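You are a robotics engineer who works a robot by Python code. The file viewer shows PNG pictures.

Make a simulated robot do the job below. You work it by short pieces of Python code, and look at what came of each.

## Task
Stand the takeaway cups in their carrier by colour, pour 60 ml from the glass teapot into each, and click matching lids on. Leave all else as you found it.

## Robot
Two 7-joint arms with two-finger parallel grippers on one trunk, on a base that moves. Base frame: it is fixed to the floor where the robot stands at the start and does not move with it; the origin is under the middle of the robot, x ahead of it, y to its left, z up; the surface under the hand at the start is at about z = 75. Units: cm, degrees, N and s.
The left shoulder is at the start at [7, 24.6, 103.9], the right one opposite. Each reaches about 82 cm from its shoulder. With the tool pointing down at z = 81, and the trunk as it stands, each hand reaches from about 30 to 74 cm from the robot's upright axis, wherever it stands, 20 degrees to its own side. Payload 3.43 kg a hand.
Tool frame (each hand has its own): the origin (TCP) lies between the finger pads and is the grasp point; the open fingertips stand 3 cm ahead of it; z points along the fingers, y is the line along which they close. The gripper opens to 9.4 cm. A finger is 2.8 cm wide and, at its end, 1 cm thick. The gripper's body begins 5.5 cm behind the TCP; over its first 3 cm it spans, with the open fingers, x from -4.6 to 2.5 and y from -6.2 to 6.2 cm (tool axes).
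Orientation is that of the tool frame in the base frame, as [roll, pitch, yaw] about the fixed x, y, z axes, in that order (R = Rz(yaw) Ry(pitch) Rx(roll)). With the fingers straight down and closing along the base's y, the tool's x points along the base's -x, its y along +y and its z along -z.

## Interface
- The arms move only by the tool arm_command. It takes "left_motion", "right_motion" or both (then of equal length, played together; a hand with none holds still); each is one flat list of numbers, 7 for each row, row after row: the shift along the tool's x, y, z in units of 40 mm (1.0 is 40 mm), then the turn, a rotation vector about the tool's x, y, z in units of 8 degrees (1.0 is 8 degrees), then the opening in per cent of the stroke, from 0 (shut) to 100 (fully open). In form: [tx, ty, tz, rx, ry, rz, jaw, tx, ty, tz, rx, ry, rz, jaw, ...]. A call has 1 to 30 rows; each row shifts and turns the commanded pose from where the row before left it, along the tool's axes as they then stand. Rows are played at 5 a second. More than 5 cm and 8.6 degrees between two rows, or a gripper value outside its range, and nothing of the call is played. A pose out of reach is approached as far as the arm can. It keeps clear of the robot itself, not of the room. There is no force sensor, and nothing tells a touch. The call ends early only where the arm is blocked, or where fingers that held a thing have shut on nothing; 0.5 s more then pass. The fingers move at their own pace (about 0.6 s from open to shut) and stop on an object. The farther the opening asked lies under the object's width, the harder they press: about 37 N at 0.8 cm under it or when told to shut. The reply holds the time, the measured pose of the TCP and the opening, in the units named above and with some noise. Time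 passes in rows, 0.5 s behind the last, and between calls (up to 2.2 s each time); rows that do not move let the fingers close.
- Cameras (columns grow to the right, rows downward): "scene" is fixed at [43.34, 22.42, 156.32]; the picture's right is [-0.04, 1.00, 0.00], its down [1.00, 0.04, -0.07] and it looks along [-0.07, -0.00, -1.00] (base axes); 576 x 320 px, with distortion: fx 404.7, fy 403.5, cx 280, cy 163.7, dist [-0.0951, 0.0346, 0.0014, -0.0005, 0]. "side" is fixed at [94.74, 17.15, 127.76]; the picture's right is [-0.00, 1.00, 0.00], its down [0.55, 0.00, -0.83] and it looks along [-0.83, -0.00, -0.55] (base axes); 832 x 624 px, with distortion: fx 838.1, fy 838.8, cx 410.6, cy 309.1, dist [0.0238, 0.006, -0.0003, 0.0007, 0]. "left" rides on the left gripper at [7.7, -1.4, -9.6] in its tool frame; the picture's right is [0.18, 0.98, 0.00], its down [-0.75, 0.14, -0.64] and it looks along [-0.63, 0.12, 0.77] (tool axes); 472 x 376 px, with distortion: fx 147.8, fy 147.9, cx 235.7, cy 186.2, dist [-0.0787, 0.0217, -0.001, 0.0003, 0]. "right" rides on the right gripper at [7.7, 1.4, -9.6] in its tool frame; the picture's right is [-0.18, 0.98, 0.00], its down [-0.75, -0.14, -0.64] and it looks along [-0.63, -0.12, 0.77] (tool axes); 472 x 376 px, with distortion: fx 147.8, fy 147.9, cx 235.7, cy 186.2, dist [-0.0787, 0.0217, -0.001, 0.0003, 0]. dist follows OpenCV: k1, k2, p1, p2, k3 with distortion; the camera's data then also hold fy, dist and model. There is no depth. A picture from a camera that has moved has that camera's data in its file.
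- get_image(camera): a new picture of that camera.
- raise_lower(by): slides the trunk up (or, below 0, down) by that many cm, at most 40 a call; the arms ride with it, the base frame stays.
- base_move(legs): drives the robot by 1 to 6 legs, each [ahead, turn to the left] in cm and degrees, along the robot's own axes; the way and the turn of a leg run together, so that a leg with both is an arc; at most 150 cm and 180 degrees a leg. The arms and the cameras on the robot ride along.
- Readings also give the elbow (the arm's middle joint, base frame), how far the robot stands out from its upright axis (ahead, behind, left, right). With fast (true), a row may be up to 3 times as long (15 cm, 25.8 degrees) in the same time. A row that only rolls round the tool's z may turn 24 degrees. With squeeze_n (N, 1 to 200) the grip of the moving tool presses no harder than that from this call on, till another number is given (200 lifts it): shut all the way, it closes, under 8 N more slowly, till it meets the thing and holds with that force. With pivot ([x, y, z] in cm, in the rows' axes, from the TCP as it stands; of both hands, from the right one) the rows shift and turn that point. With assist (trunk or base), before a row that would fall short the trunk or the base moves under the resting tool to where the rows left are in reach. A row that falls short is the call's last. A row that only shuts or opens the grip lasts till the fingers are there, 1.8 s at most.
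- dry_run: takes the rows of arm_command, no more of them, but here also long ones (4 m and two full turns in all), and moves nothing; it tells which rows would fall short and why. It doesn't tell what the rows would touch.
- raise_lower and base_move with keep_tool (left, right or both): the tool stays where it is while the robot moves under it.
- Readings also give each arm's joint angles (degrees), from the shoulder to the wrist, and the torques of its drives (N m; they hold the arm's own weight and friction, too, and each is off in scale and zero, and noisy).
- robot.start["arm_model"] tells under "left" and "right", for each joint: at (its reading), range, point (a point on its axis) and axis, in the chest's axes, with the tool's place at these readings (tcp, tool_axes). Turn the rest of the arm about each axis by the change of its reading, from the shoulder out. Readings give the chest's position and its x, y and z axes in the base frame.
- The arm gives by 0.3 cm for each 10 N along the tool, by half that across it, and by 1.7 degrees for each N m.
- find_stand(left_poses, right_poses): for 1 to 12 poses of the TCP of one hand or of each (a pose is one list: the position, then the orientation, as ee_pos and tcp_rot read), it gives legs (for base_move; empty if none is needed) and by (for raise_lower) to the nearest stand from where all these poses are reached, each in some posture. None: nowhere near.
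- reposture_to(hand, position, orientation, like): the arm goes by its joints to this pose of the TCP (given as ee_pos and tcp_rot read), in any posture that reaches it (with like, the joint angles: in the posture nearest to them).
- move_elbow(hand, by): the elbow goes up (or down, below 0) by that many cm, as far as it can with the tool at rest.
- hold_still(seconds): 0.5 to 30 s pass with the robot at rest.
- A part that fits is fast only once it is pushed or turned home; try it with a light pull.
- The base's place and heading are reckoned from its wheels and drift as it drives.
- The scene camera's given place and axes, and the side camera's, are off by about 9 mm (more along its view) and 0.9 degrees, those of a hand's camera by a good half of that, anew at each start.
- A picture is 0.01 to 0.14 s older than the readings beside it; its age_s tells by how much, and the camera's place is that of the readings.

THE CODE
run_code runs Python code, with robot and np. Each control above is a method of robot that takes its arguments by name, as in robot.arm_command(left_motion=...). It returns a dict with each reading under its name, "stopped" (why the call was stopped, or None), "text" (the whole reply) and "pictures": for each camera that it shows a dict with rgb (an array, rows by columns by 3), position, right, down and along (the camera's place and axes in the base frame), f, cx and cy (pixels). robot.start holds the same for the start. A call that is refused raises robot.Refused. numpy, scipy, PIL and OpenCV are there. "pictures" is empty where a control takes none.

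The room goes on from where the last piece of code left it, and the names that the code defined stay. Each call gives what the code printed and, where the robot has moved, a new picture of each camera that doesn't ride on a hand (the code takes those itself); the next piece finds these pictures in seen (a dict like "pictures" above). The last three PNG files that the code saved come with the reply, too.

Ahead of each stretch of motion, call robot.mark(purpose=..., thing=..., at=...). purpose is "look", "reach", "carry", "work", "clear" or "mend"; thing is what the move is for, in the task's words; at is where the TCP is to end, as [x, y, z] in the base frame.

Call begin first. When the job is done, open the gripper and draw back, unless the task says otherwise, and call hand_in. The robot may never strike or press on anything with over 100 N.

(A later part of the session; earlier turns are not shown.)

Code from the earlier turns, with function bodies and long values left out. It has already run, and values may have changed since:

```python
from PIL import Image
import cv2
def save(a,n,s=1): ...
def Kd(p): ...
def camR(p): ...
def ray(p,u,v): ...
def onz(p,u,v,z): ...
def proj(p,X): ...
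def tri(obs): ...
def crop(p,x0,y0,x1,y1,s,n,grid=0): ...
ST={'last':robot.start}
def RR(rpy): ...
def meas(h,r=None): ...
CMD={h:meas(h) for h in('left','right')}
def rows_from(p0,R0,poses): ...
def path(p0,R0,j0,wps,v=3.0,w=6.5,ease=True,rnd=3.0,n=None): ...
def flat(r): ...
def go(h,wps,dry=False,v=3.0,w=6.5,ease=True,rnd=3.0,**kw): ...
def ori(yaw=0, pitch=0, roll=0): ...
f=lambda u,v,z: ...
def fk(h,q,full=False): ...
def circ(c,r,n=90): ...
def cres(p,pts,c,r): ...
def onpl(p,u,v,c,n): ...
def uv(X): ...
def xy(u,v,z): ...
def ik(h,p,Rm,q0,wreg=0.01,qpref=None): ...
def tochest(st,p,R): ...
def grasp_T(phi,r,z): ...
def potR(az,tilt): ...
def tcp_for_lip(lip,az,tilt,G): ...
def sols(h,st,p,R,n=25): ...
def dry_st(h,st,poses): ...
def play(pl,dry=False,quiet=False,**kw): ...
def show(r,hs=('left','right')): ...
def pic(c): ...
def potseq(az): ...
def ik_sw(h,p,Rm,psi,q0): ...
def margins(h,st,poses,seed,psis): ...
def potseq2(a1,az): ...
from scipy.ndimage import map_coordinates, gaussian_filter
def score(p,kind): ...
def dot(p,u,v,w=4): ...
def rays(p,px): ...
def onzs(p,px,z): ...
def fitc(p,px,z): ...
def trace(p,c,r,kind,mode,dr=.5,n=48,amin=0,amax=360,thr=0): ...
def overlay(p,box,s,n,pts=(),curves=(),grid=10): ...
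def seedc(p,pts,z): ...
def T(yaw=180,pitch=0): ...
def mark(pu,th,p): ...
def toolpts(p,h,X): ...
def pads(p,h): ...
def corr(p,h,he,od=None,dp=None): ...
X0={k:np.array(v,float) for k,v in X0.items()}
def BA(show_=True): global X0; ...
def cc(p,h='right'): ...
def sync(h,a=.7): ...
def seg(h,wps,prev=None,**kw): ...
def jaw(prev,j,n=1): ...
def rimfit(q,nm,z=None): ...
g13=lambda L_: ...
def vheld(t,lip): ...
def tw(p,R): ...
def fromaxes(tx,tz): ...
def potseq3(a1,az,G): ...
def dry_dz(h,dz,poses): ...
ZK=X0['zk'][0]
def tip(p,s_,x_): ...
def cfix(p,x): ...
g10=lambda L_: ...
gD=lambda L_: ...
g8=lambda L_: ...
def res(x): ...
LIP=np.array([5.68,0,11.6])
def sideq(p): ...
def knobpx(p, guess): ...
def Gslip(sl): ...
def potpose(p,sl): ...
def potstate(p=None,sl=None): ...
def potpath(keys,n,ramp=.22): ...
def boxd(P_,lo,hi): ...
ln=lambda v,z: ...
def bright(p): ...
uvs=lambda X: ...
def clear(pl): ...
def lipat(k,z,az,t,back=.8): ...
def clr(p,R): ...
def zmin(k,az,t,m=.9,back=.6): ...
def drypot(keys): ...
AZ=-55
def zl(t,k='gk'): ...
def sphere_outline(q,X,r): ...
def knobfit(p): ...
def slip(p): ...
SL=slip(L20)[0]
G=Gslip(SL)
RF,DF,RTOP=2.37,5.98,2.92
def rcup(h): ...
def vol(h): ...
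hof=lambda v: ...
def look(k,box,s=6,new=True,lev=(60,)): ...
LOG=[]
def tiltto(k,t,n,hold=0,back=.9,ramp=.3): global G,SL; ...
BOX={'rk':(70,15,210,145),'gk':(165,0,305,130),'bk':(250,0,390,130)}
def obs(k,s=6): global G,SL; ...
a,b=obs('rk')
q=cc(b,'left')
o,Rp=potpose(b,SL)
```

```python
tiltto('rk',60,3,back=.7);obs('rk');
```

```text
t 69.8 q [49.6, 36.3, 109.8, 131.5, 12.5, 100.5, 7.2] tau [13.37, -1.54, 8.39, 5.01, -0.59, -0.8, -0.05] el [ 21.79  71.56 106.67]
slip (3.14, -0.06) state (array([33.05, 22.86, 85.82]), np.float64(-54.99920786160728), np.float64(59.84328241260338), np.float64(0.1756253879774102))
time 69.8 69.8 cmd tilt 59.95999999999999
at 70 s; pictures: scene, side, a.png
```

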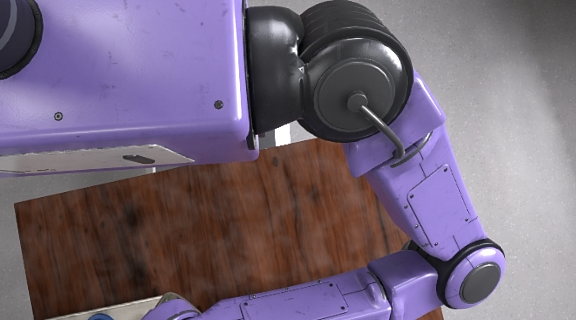

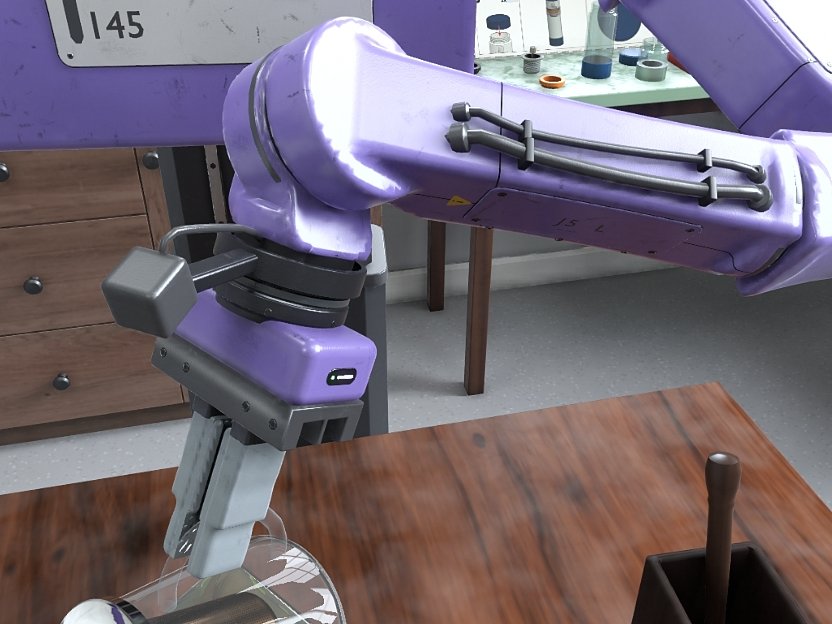

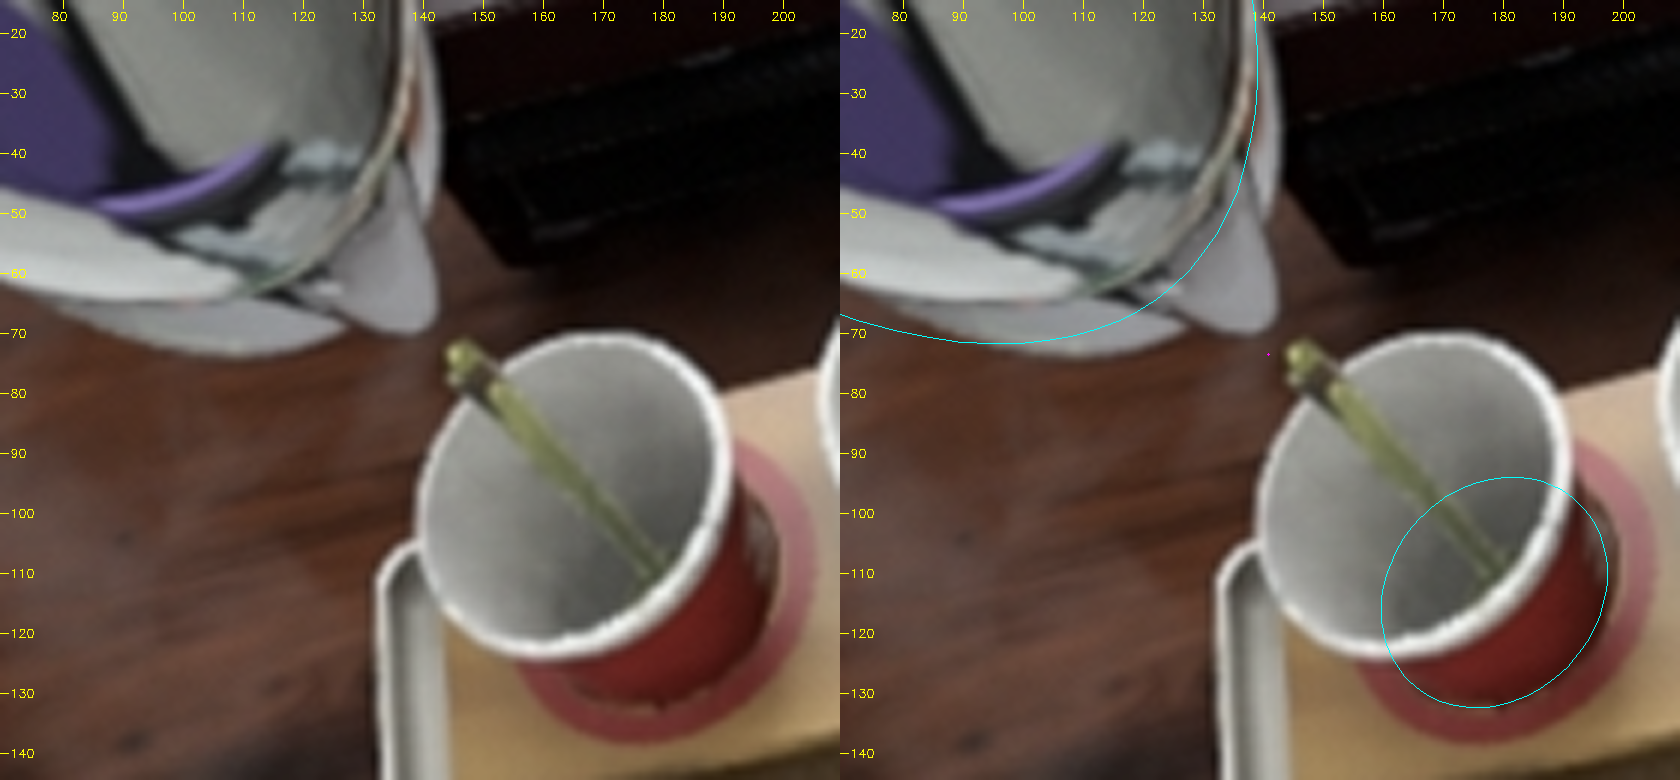

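```python
a,b=obs('rk');
```

```text
slip (2.78, -0.21) state (array([33.09, 22.8 , 85.88]), np.float64(-54.99920786160728), np.float64(59.4832824126034), np.float64(0.17562538797740065))
time 69.8 69.8 cmd tilt 59.599999999999994
at 72 s; pictures: a.png
```

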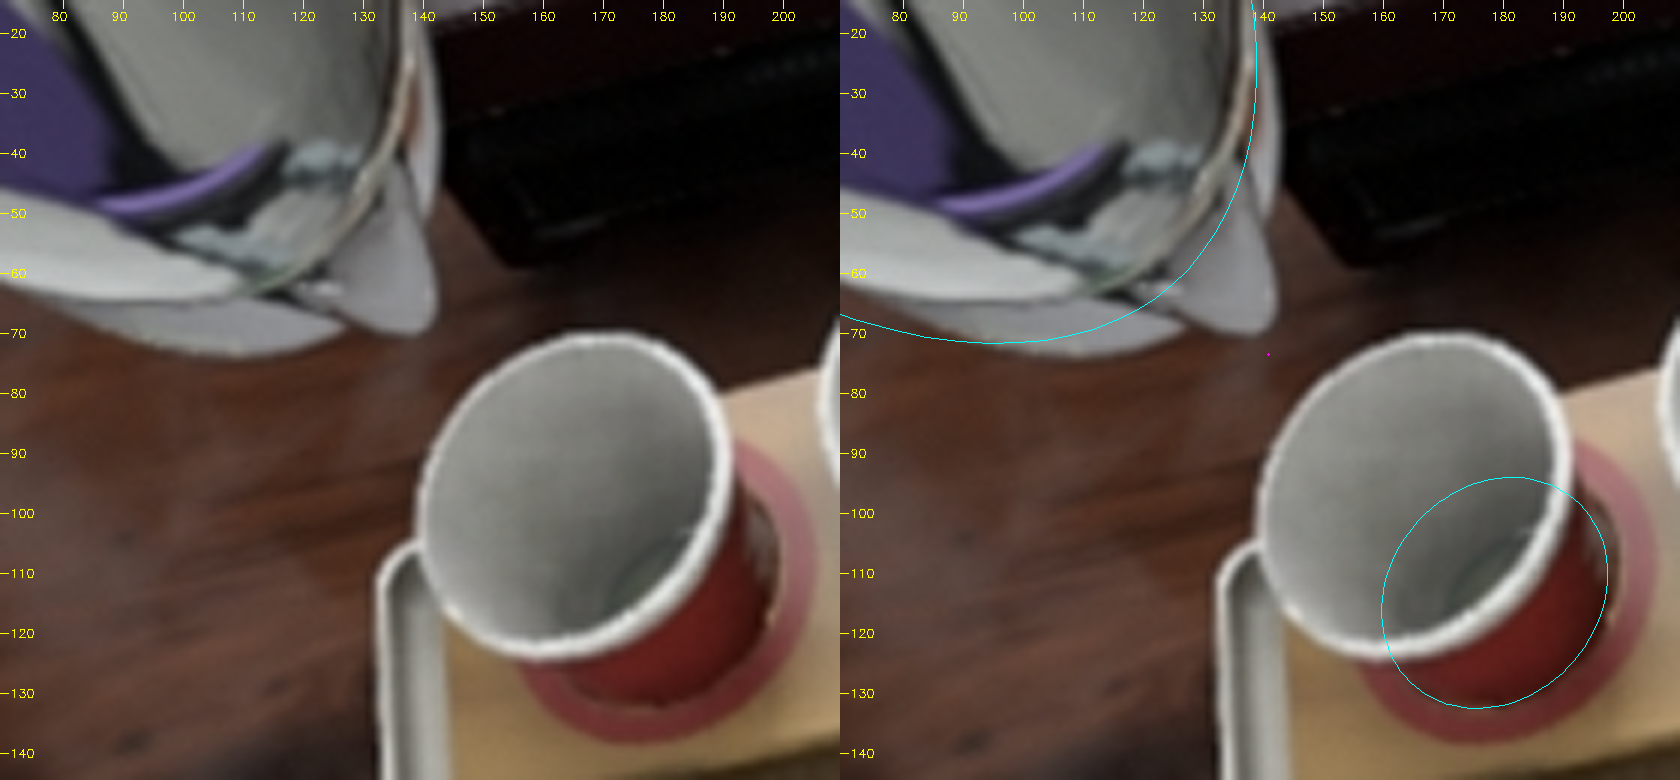

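```python
def avgpic(c,n=6):
    ps=[pic(c) for i in range(n)];p=dict(ps[-1]);p['rgb']=np.mean([x['rgb'].astype(float) for x in ps],0);return p
def level(p,k,h='right',name='c.png',marks=(30,60)):
    q=cc(p,h);px=trace(q,xy(*X0[k],ZK),3.2,'min','fall',.5);c,r_,e=fitc(q,px,ZK)
    o=q['position'];az=np.arctan2(*(c-o)[1::-1]);A=az+np.radians(np.linspace(-75,75,61));H=np.arange(0,5.5,.025);img=np.full((len(H),len(A),3),np.nan)
    for i,h_ in enumerate(H):
        X=c+np.c_[rcup(h_)*np.cos(A),rcup(h_)*np.sin(A),np.full(len(A),h_-DF)]
        Y=o+(X-o)*((c[2]-o[2])/(X[:,2]-o[2]))[:,None];ok=np.linalg.norm(Y-c,axis=1)<2.62
        P_=proj(q,X)
        for ch in range(3): img[i,ok,ch]=map_coordinates(q['rgb'][...,ch].astype(float),P_[ok].T[::-1],order=3)
    import warnings
    with warnings.catch_warnings():
        warnings.simplefilter('ignore');g=np.gradient(img,axis=0);n=np.isfinite(g[...,0]).sum(1)
        gl=np.nan_to_num(np.nanmean(g.mean(2),1))*(n>8);gc_=np.nan_to_num(np.nanmean(g[...,1]-g[...,2],1))*(n>8)
    from scipy.signal import find_peaks
    for nm,s_ in(('darker below',gl),('brighter below',-gl),('greener below',-gc_)):
        pk=find_peaks(s_)[0];pk=pk[np.argsort(-s_[pk])][:2];print(nm,[(round(float(vol(H[i])),1),round(float(s_[i]),2)) for i in pk])
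    lo,hi=np.nanpercentile(img,[.5,99]);u=np.nan_to_num(np.clip((img-lo)/(hi-lo),0,1))[::-1]*255
    u=cv2.resize(u.astype(np.uint8),(488,660),interpolation=cv2.INTER_LINEAR)
    for v in range(10,110,10):
        y=int(660-(hof(v)/.025+.5)*3);cv2.line(u,(0,y),(30,y),(255,255,0),1);cv2.line(u,(240,y),(246,y),(255,0,0),1);cv2.putText(u,str(v),(32,y+4),0,.45,(255,255,0),1)
    m=proj(q,c)[0].astype(int);q2=dict(q);q2['rgb']=np.clip((q['rgb']-lo)/(hi-lo),0,1)*255;y0=max(0,m[1]-33)
    Image.fromarray(np.hstack([u,overlay(q2,(m[0]-36,y0,m[0]+36,y0+66),10,None)])).save(name)
    print('rim',uv(c),round(r_,2))
level(avgpic('right'),'rk')
```

```text
darker below [(19.8, 0.82), (46.9, 0.64)]
brighter below [(14.1, 0.75), (8.1, 0.3)]
greener below [(10.8, 0.19), (93.5, 0.05)]
rim [33.48 22.5  82.89] 3.26
at 72 s; pictures: c.png
```

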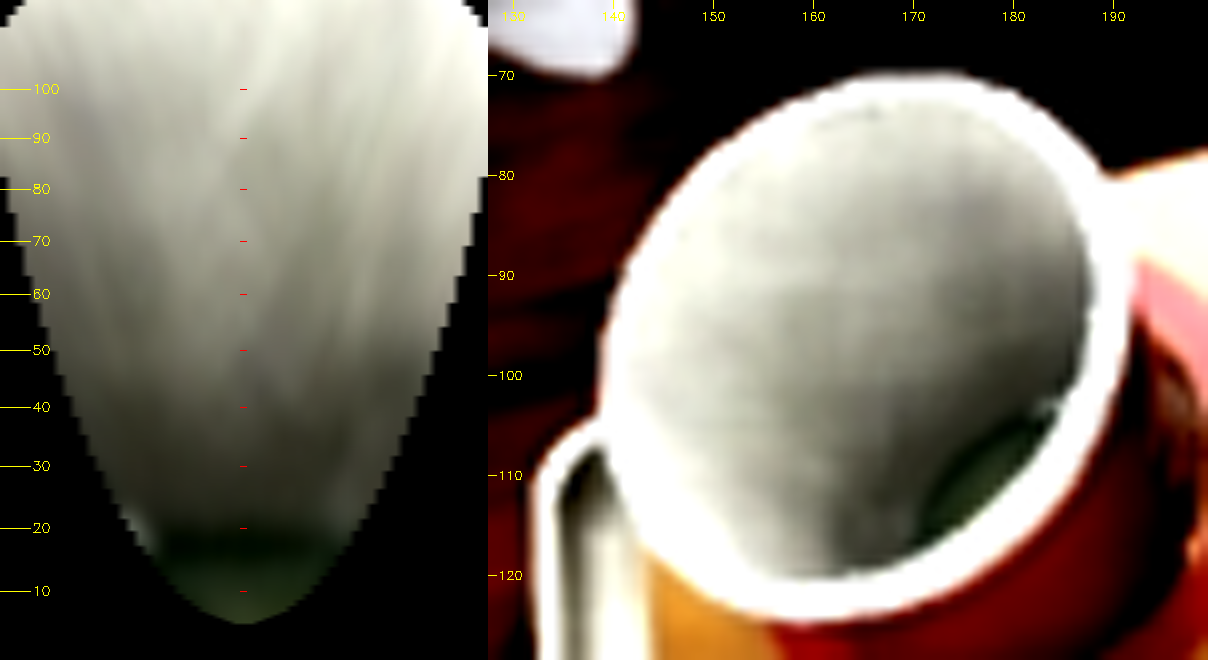

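```python
SL=3.15;G=Gslip(SL)
def obs(k,s=6):
    a,b=look(k,BOX[k],s);LOG.append((k,a,b));print('cmd tilt',potstate(CMD['left'])[2],'meas',potstate()[2]);return a,b
print(potstate(CMD['left']))
tiltto('rk',62.6,4,back=.7);obs('rk');
```

```text
(array([33.1 , 22.81, 85.84]), np.float64(-54.999999999999986), np.float64(59.97), np.float64(-3.1805546814635168e-15))
t 73.1 q [52.2, 34.2, 109.0, 129.1, 14.0, 103.6, 6.0] tau [13.7, -1.74, 8.53, 4.63, -0.58, -0.7, -0.01] el [ 22.52  70.1  106.93]
slip (2.87, -0.23) state (array([33.13, 22.91, 85.45]), np.float64(-54.82125239521313), np.float64(62.37349355241575), np.float64(0.35093581066248436))
cmd tilt 62.60000000000002 meas 62.65349355241575
at 74 s; pictures: scene, side, a.png
```

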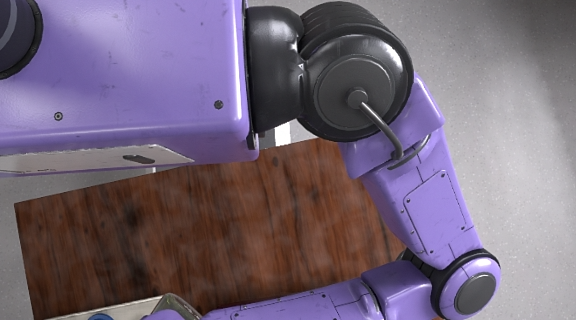

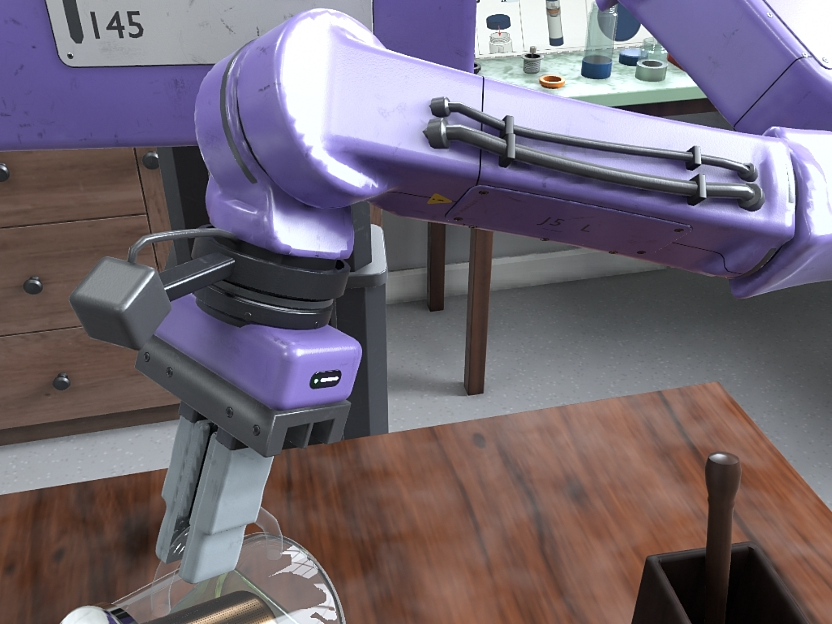

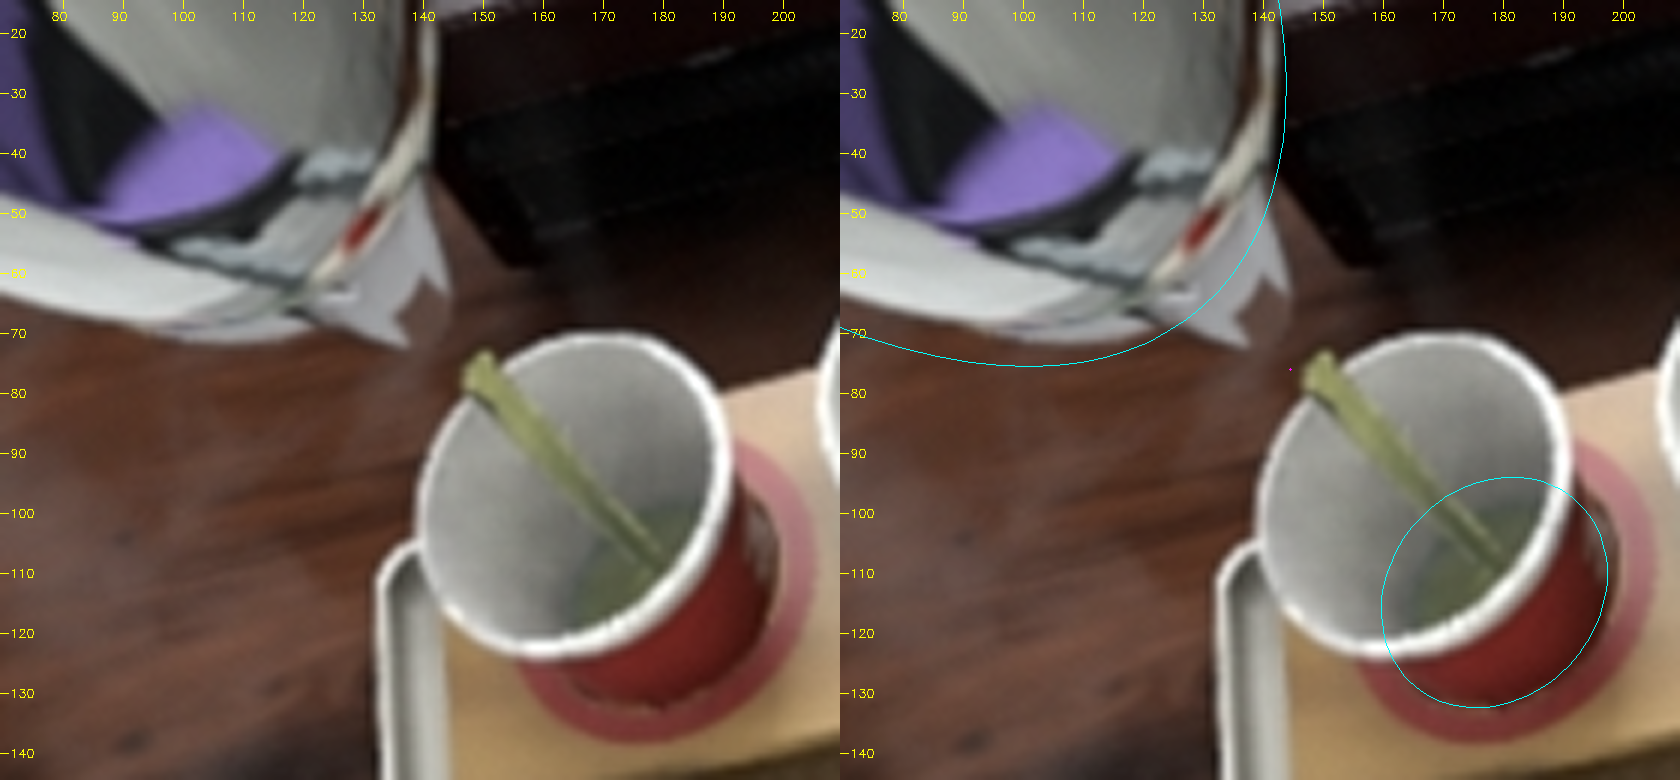

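```python
obs('rk');level(avgpic('right'),'rk')
```

```text
slip (2.94, 0.0) state (array([33.12, 22.92, 85.44]), np.float64(-54.82125239521312), np.float64(62.44349355241574), np.float64(0.350935810662478))
cmd tilt 62.60000000000002 meas 62.65349355241575
darker below [(48.5, 1.74), (73.4, 0.54)]
brighter below [(16.0, 0.41), (41.7, 0.12)]
greener below [(42.2, 0.53), (15.5, 0.21)]
rim [33.48 22.5  82.89] 3.26
at 74 s; pictures: a.png, c.png
```

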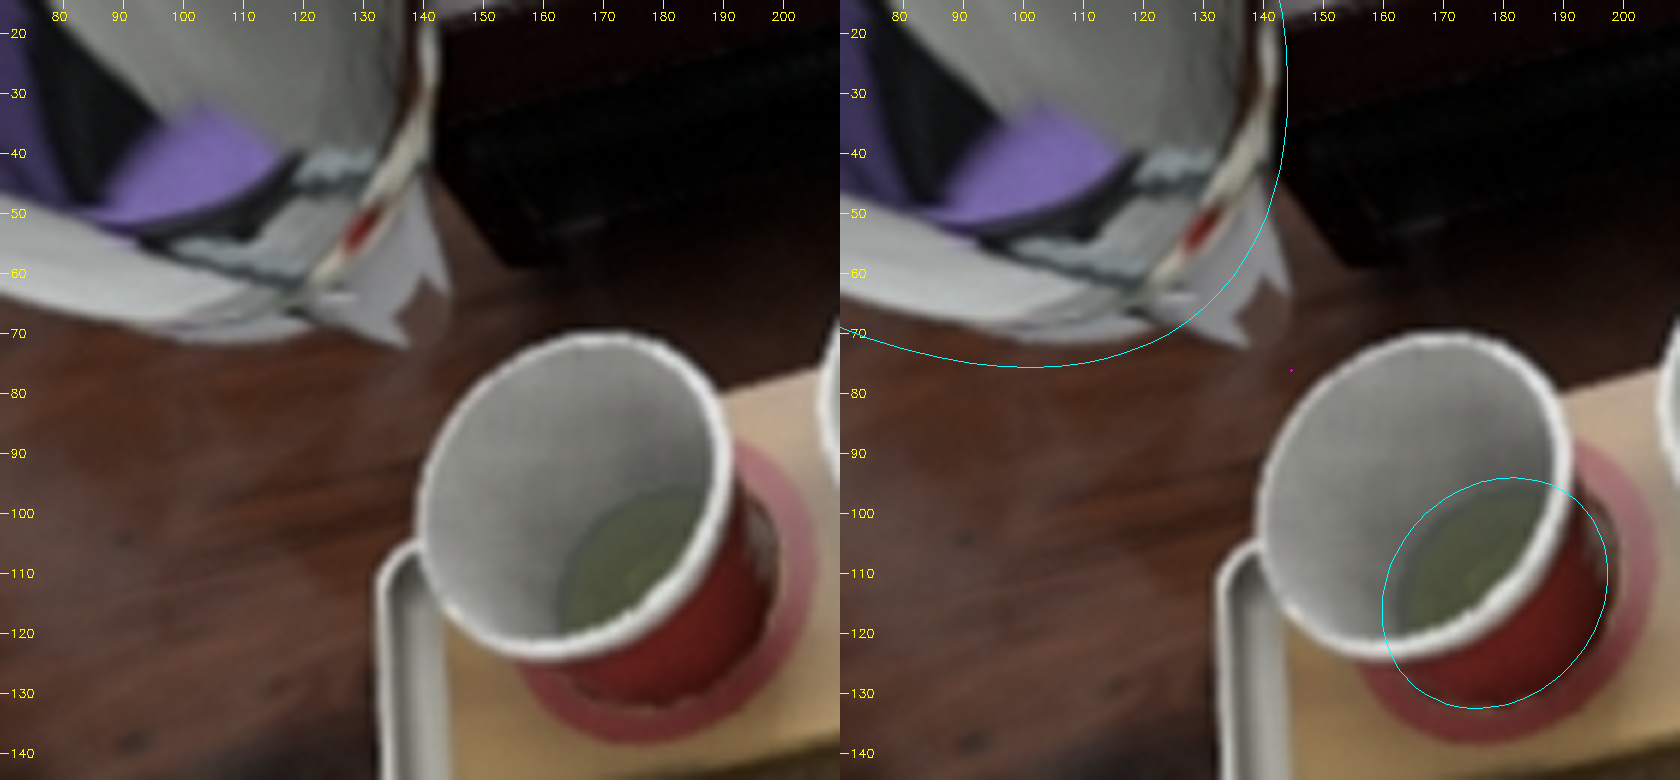

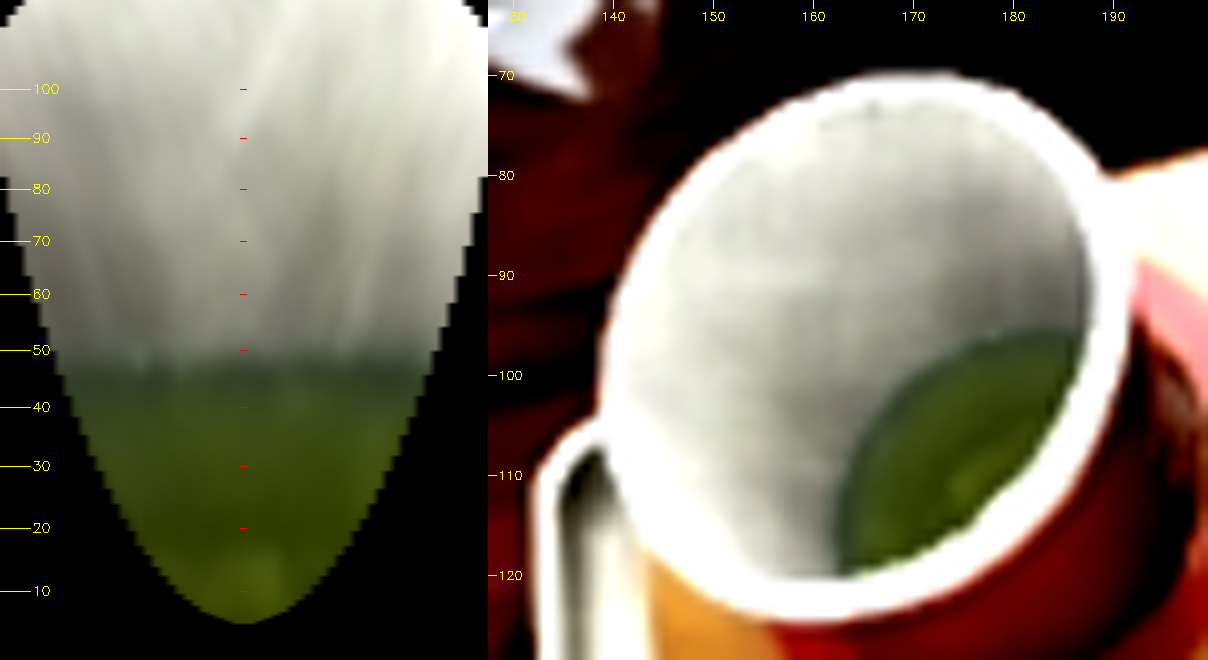

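```python
p=avgpic('right');q=cc(p);c=fitc(q,trace(q,xy(*X0['gk'],ZK),3.2,'min','fall',.5),ZK)[0]
px=trace(q,c-[0,0,DF],RF,'lum','fall',.4,amin=65,amax=115,n=12);print('green floor r seen',np.linalg.norm((onzs(q,px,c[2]-DF)-c)[:,:2],axis=1))
tiltto('rk',63.7,2,hold=3,back=.7);obs('rk');
```

```text
green floor r seen [2.43 2.47 2.5  2.49 2.51 2.52 2.45 2.49 2.51 2.46 2.44 2.41]
t 75.2 q [53.2, 33.3, 108.7, 128.1, 14.7, 104.7, 5.5] tau [13.83, -1.43, 8.68, 4.84, -0.57, -0.74, 0.01] el [ 23.16  70.   107.38]
slip (3.13, -0.24) state (array([33.15, 22.79, 85.28]), np.float64(-54.92737390867564), np.float64(63.63351219819341), np.float64(0.3505114553494253))
cmd tilt 63.70000000000002 meas 63.653512198193404
at 76 s; pictures: scene, side, a.png
```

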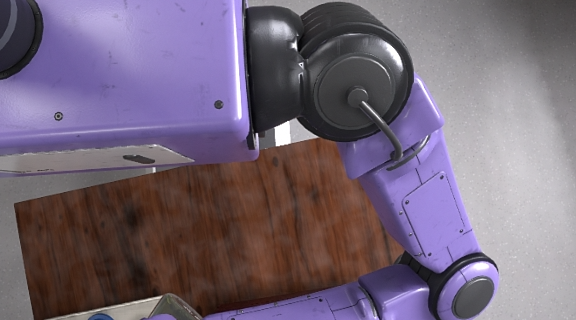

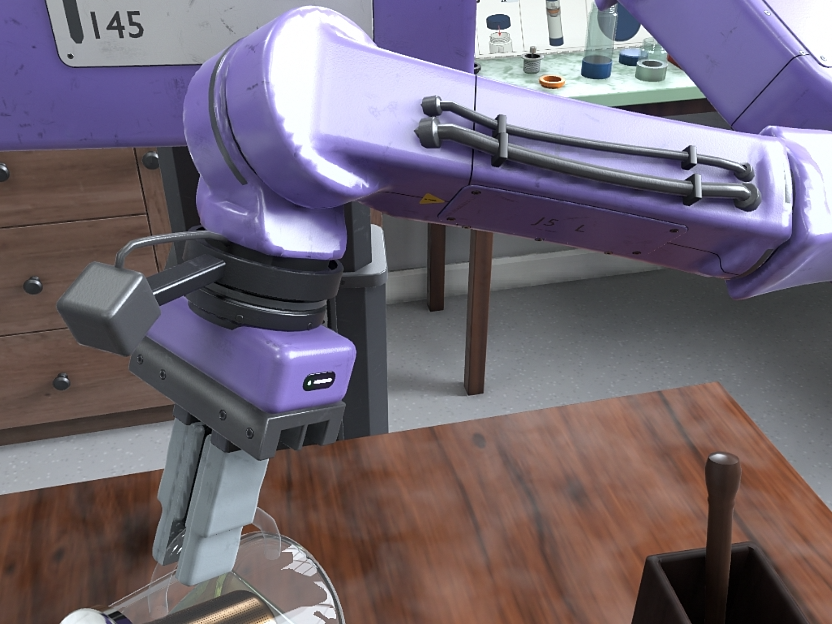

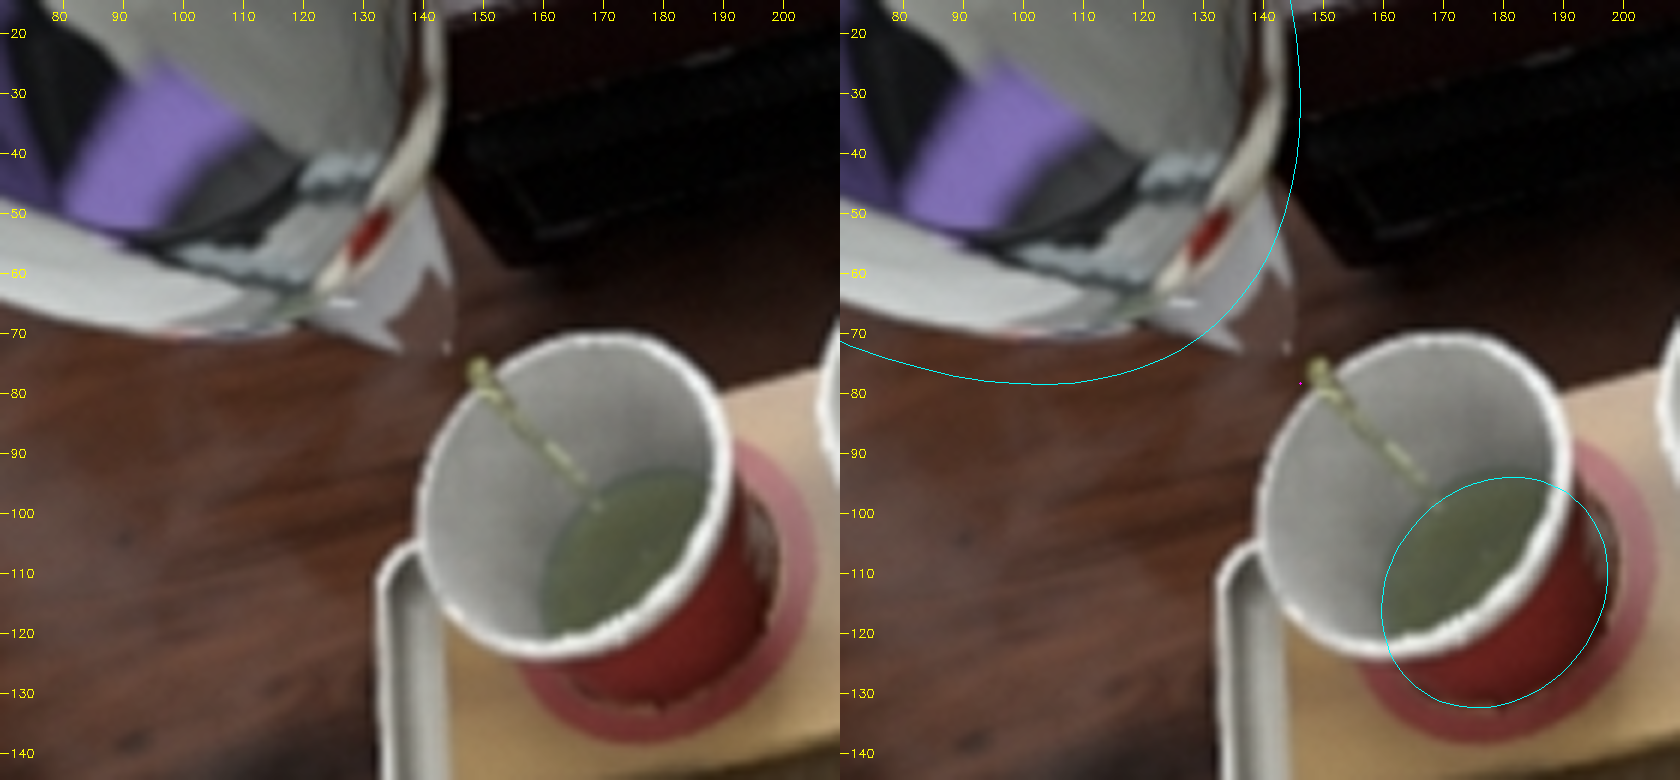

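```python
level(avgpic('right'),'rk')
```

```text
darker below [(60.4, 1.97), (73.4, 0.47)]
brighter below [(18.3, 0.5), (53.9, 0.01)]
greener below [(55.5, 0.64), (19.3, 0.18)]
rim [33.48 22.5  82.89] 3.26
at 76 s; pictures: c.png
```

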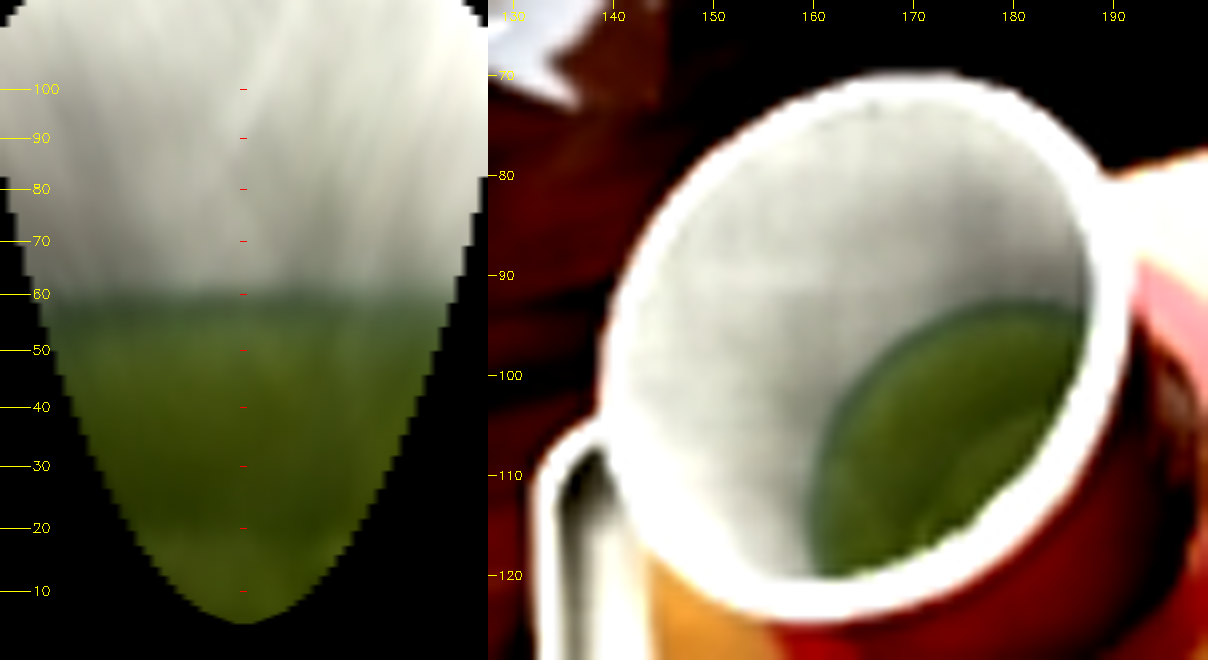

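```python
tiltto('rk',63.92,1,hold=3,back=.7)
def keyat(k,t,dz=0,back=.8): return lipat(k,zl(t,k)-.2+dz,AZ,t,back)
def armclear(r):
    ch=np.array(r['chest position']);A=np.array(r['chest axes']).T;pts=fk('left',r['left_joint angles'],True)[2]@A.T+ch
    F=uvs(np.linspace(pts[3],pts[5],30));return round(float(np.linalg.norm(F-[31.6,55.4,99.5],axis=1).min()),1)
print('forearm axis to stick',armclear(ST['last']))
# predicted forearm clearance further on, elbow kept on its swivel
r=ST['last'];ch=np.array(r['chest position']);A=np.array(r['chest axes']).T;qq=np.array(r['left_joint angles'])
for k,t in[('rk',57),('gk',57),('gk',64),('gk',70),('gk',63),('bk',63),('bk',70),('bk',78)]:
    l=keyat(k,t);p_,R__=tw(*tcp_for_lip(l[:3],AZ,t,G));qq,e=ik('left',A.T@(p_-ch),A.T@R__.as_matrix(),qq)
    print(k,t,qq.round(0),armclear({**r,'left_joint angles':qq}))
```

```text
t 76.6 q [53.5, 33.1, 108.8, 127.9, 15.0, 105.0, 5.4] tau [13.93, -1.83, 8.83, 4.49, -0.45, -0.61, -0.03] el [ 23.39  69.41 107.29]
forearm axis to stick 13.9
rk 57 [ 47.  39. 110. 134.  11.  97.   9.] 14.9
gk 57 [ 49.  37. 116. 121.  21.  91.  -0.] 12.4
gk 64 [ 56.  32. 113. 114.  23.  99.  -4.] 12.5
gk 70 [ 61.  27. 110. 107.  26. 104.  -7.] 12.7
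gk 63 [ 55.  33. 113. 115.  23.  98.  -3.] 12.5
bk 63 [ 58.  28. 116.  98.  29.  94. -13.] 11.9
bk 70 [ 64.  22. 113.  89.  30. 100. -17.] 12.8
bk 78 [ 71.  15. 109.  77.  32. 107. -23.] 14.6
at 77 s; pictures: scene, side
```

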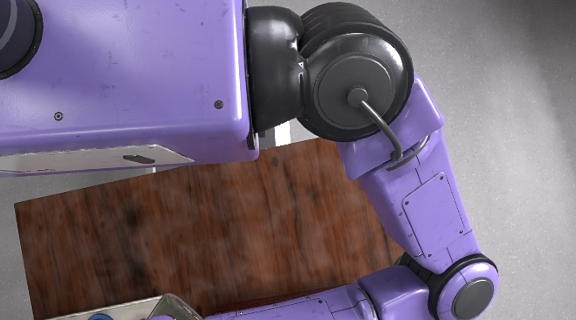

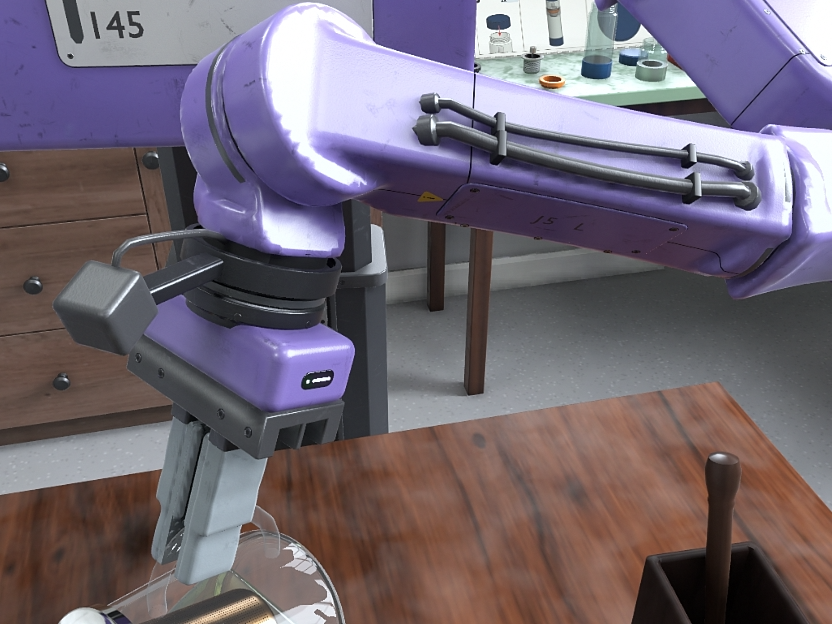

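```python
level(avgpic('right'),'rk')
```

```text
darker below [(62.7, 1.98), (72.8, 0.54)]
brighter below [(19.8, 0.37), (55.5, 0.02)]
greener below [(57.7, 0.67), (19.3, 0.21)]
rim [33.48 22.5  82.89] 3.26
at 77 s; pictures: c.png
```

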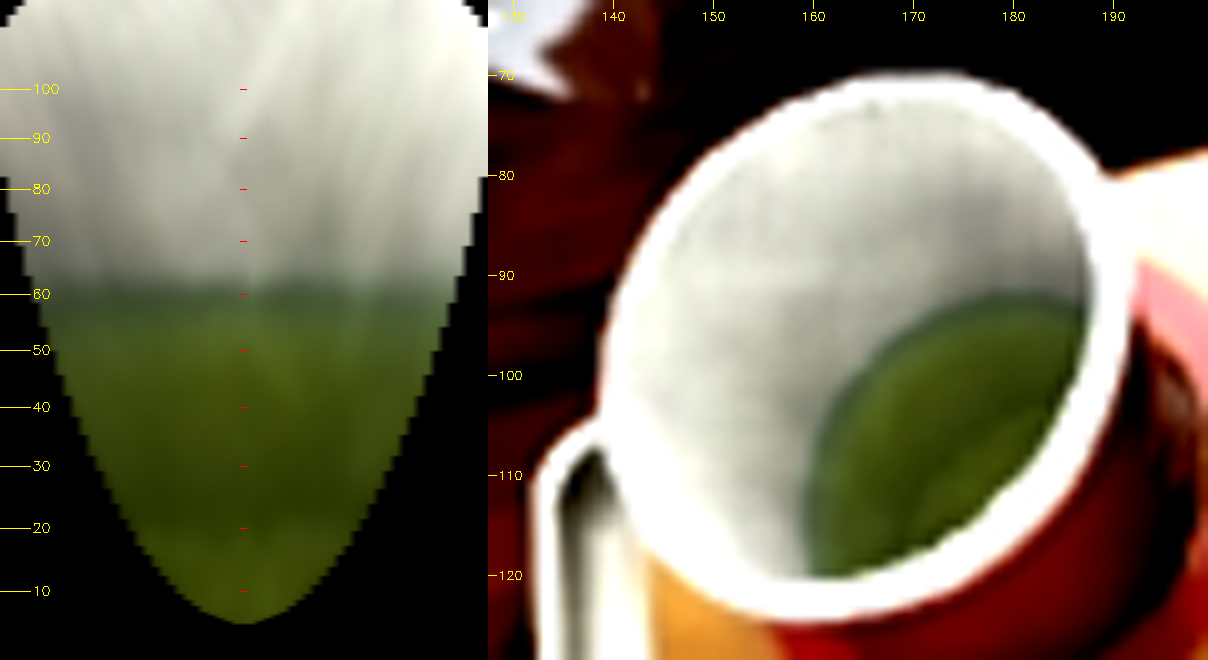

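```python
def midkey(a,b,t,dz=.6): ka,kb=np.array(keyat(a,t,dz)),np.array(keyat(b,t,dz));return (ka+kb)/2
def shift(a,b,tb,t1,n=16):
    pl=potpath([keyat(a,tb+2,.2),midkey(a,b,tb),keyat(b,tb+2,.2),keyat(b,t1)],n,.25);clear(pl);assert np.min([clr(p,R)[:3] for p,R,j in pl])>.4
    mark('carry','glass teapot',pl[-1][0]);r=play({'left':pl},quiet=True);print('stick',armclear(r),potstate())
shift('rk','gk',55,62.3)
a,b=obs('gk')
mark('work','glass teapot: pour into the green cup',xy(*tcp_for_lip(keyat('gk',70)[:3],AZ,70,G)[0]))
```

```text
clear: rims, carrier, tea tray, table, wrist-holder, pot-rcam, cam-cam [ 1.73  2.85  0.76  5.23 15.43 13.49 24.15]
stick 12.4 (array([40.99, 22.93, 85.67]), np.float64(-54.994163345848776), np.float64(62.15281853431067), np.float64(-0.008102364628278824))
slip (3.7, -0.26) state (array([40.93, 23.01, 85.58]), np.float64(-54.99416334584878), np.float64(62.70281853431066), np.float64(-0.008102364628278824))
cmd tilt 62.300000000000004 meas 62.15281853431067
at 81 s; pictures: scene, side, a.png
```

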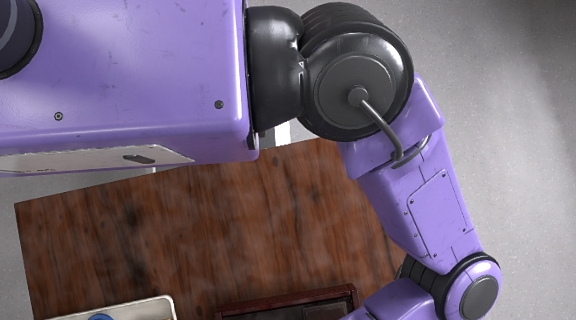

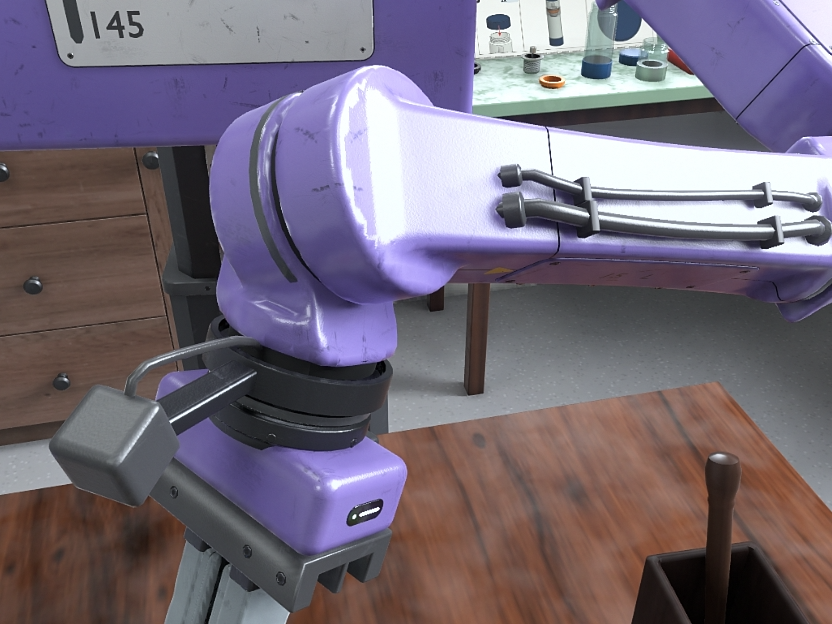

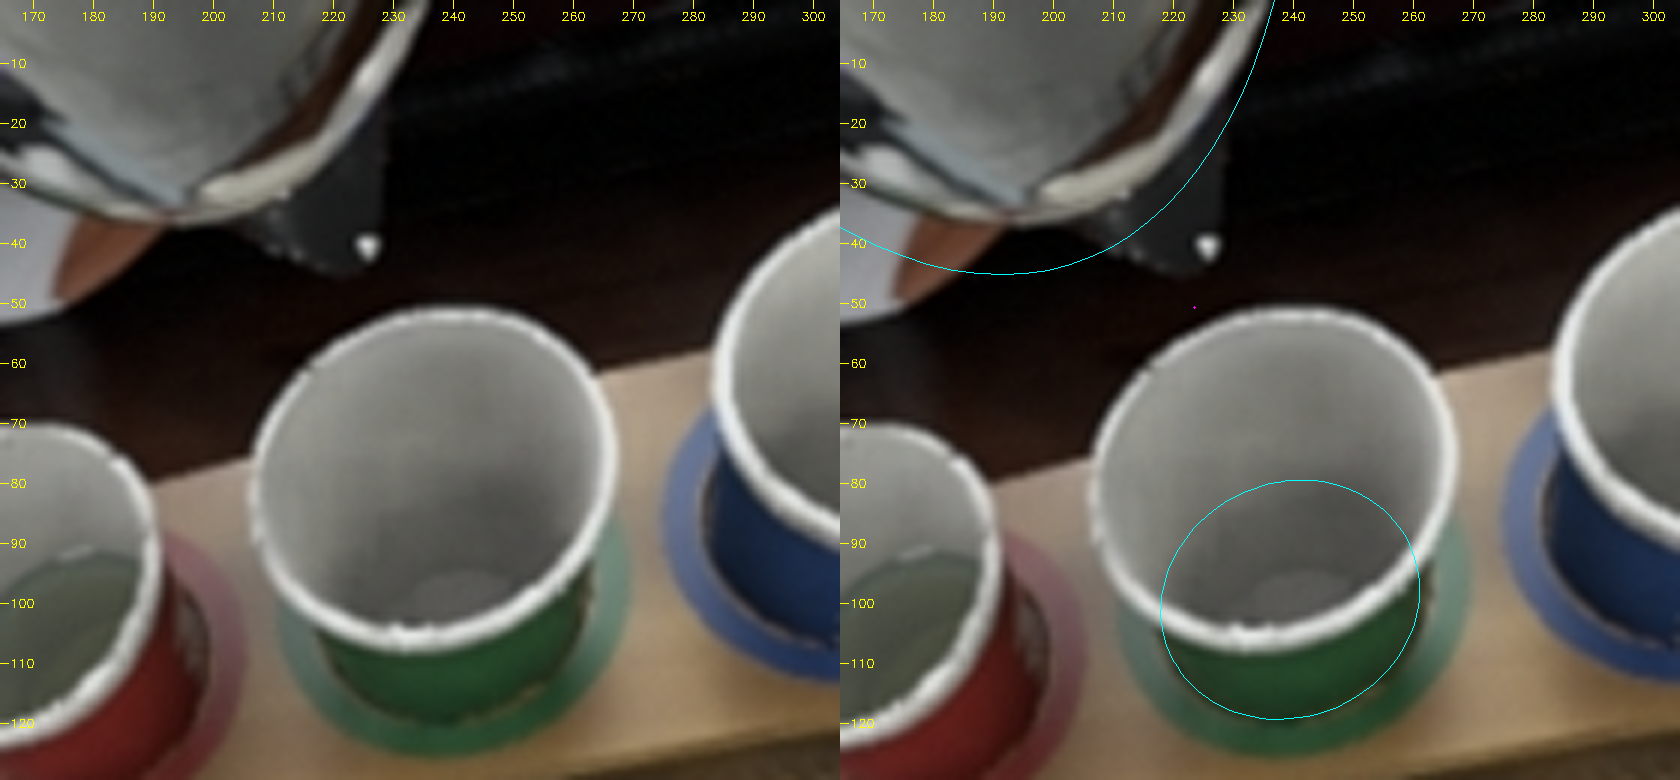

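```python
tiltto('gk',69.0,12,hold=2,back=.8,ramp=.2);obs('gk');
```

```text
t 83.7 q [59.5, 28.1, 111.1, 108.8, 24.7, 103.6, -6.2] tau [16.63, -1.58, 9.81, 4.2, -0.26, -0.51, 0.01] el [ 25.08  67.33 109.27]
slip (3.01, 0.12) state (array([40.94, 22.8 , 84.66]), np.float64(-55.091892042729256), np.float64(68.71278085317476), np.float64(-0.03070016927643545))
cmd tilt 69.00000000000001 meas 68.85278085317478
at 84 s; pictures: scene, side, a.png
```

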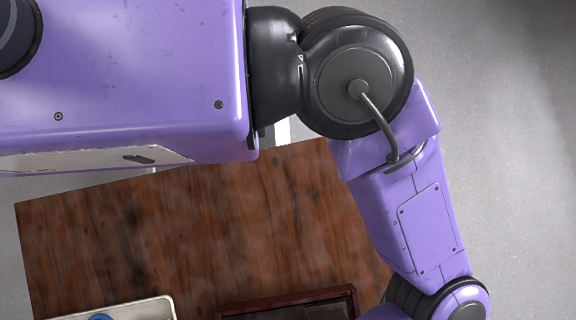

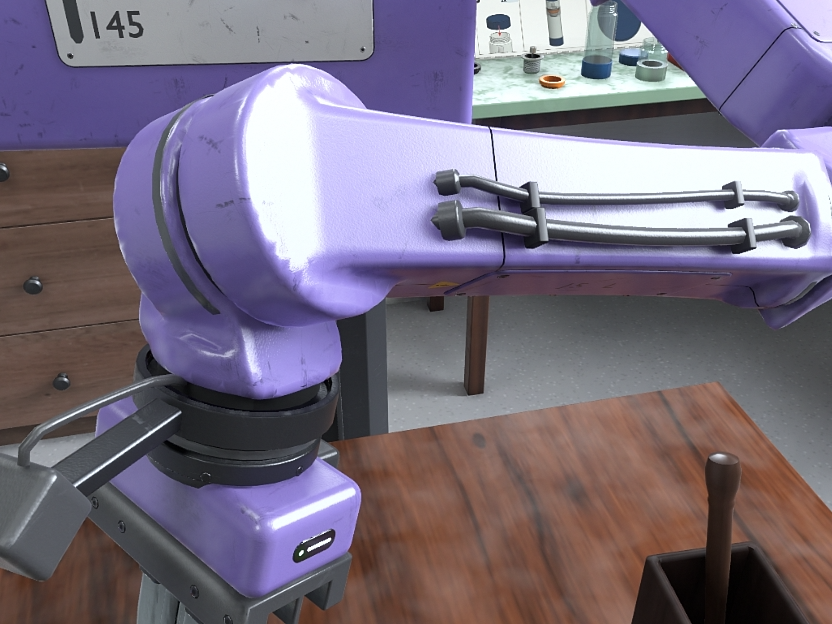

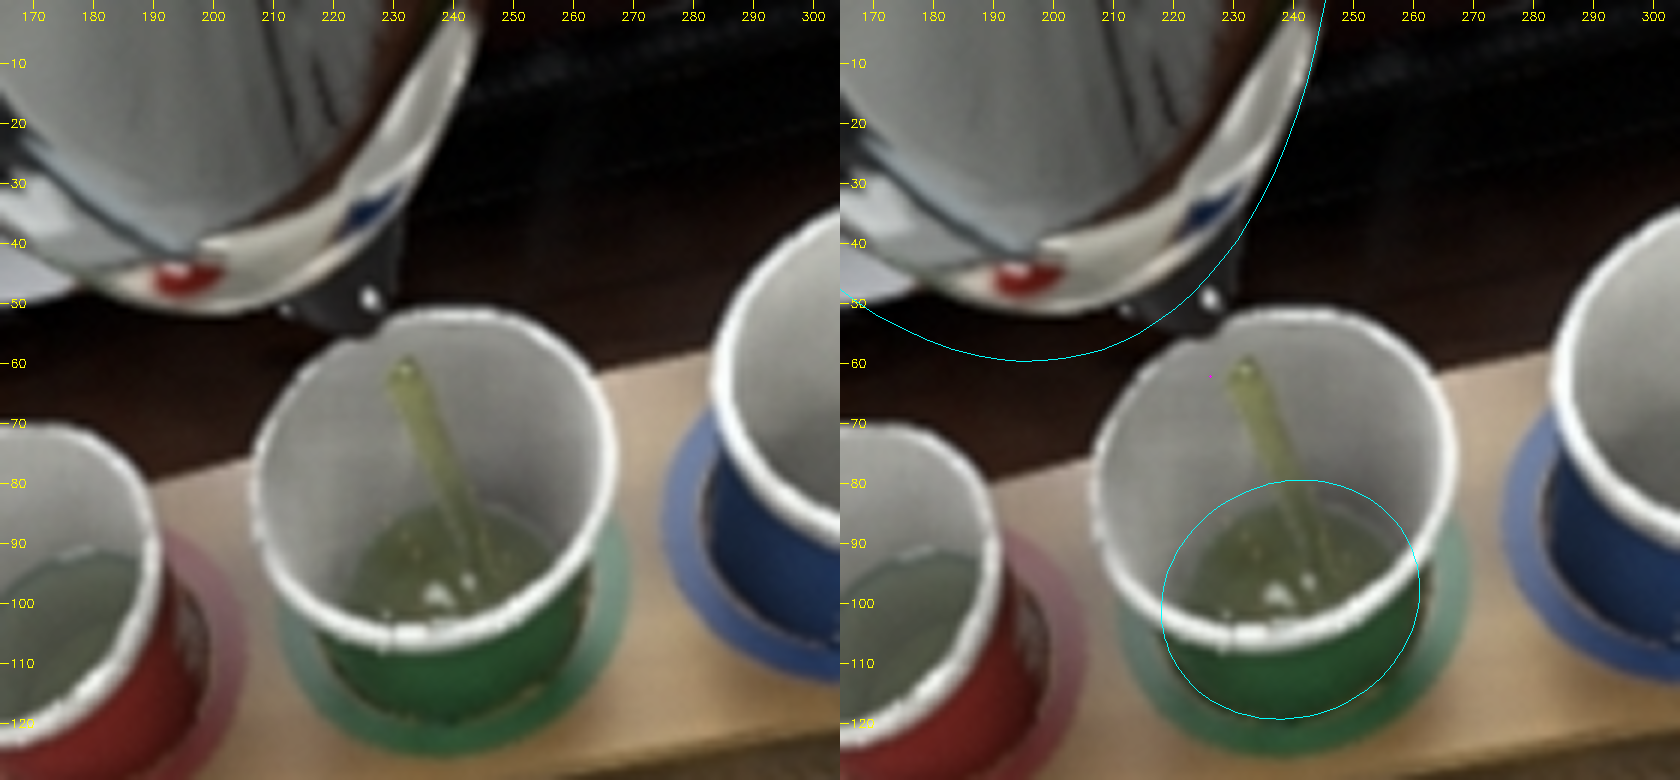

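```python
level(avgpic('right'),'gk')
```

```text
darker below [(52.3, 1.55), (64.3, 0.46)]
brighter below [(4.9, 1.43), (15.5, 0.43)]
greener below [(46.4, 0.49), (15.0, 0.24)]
rim [41.58 22.46 82.89] 3.25
at 85 s; pictures: c.png
```

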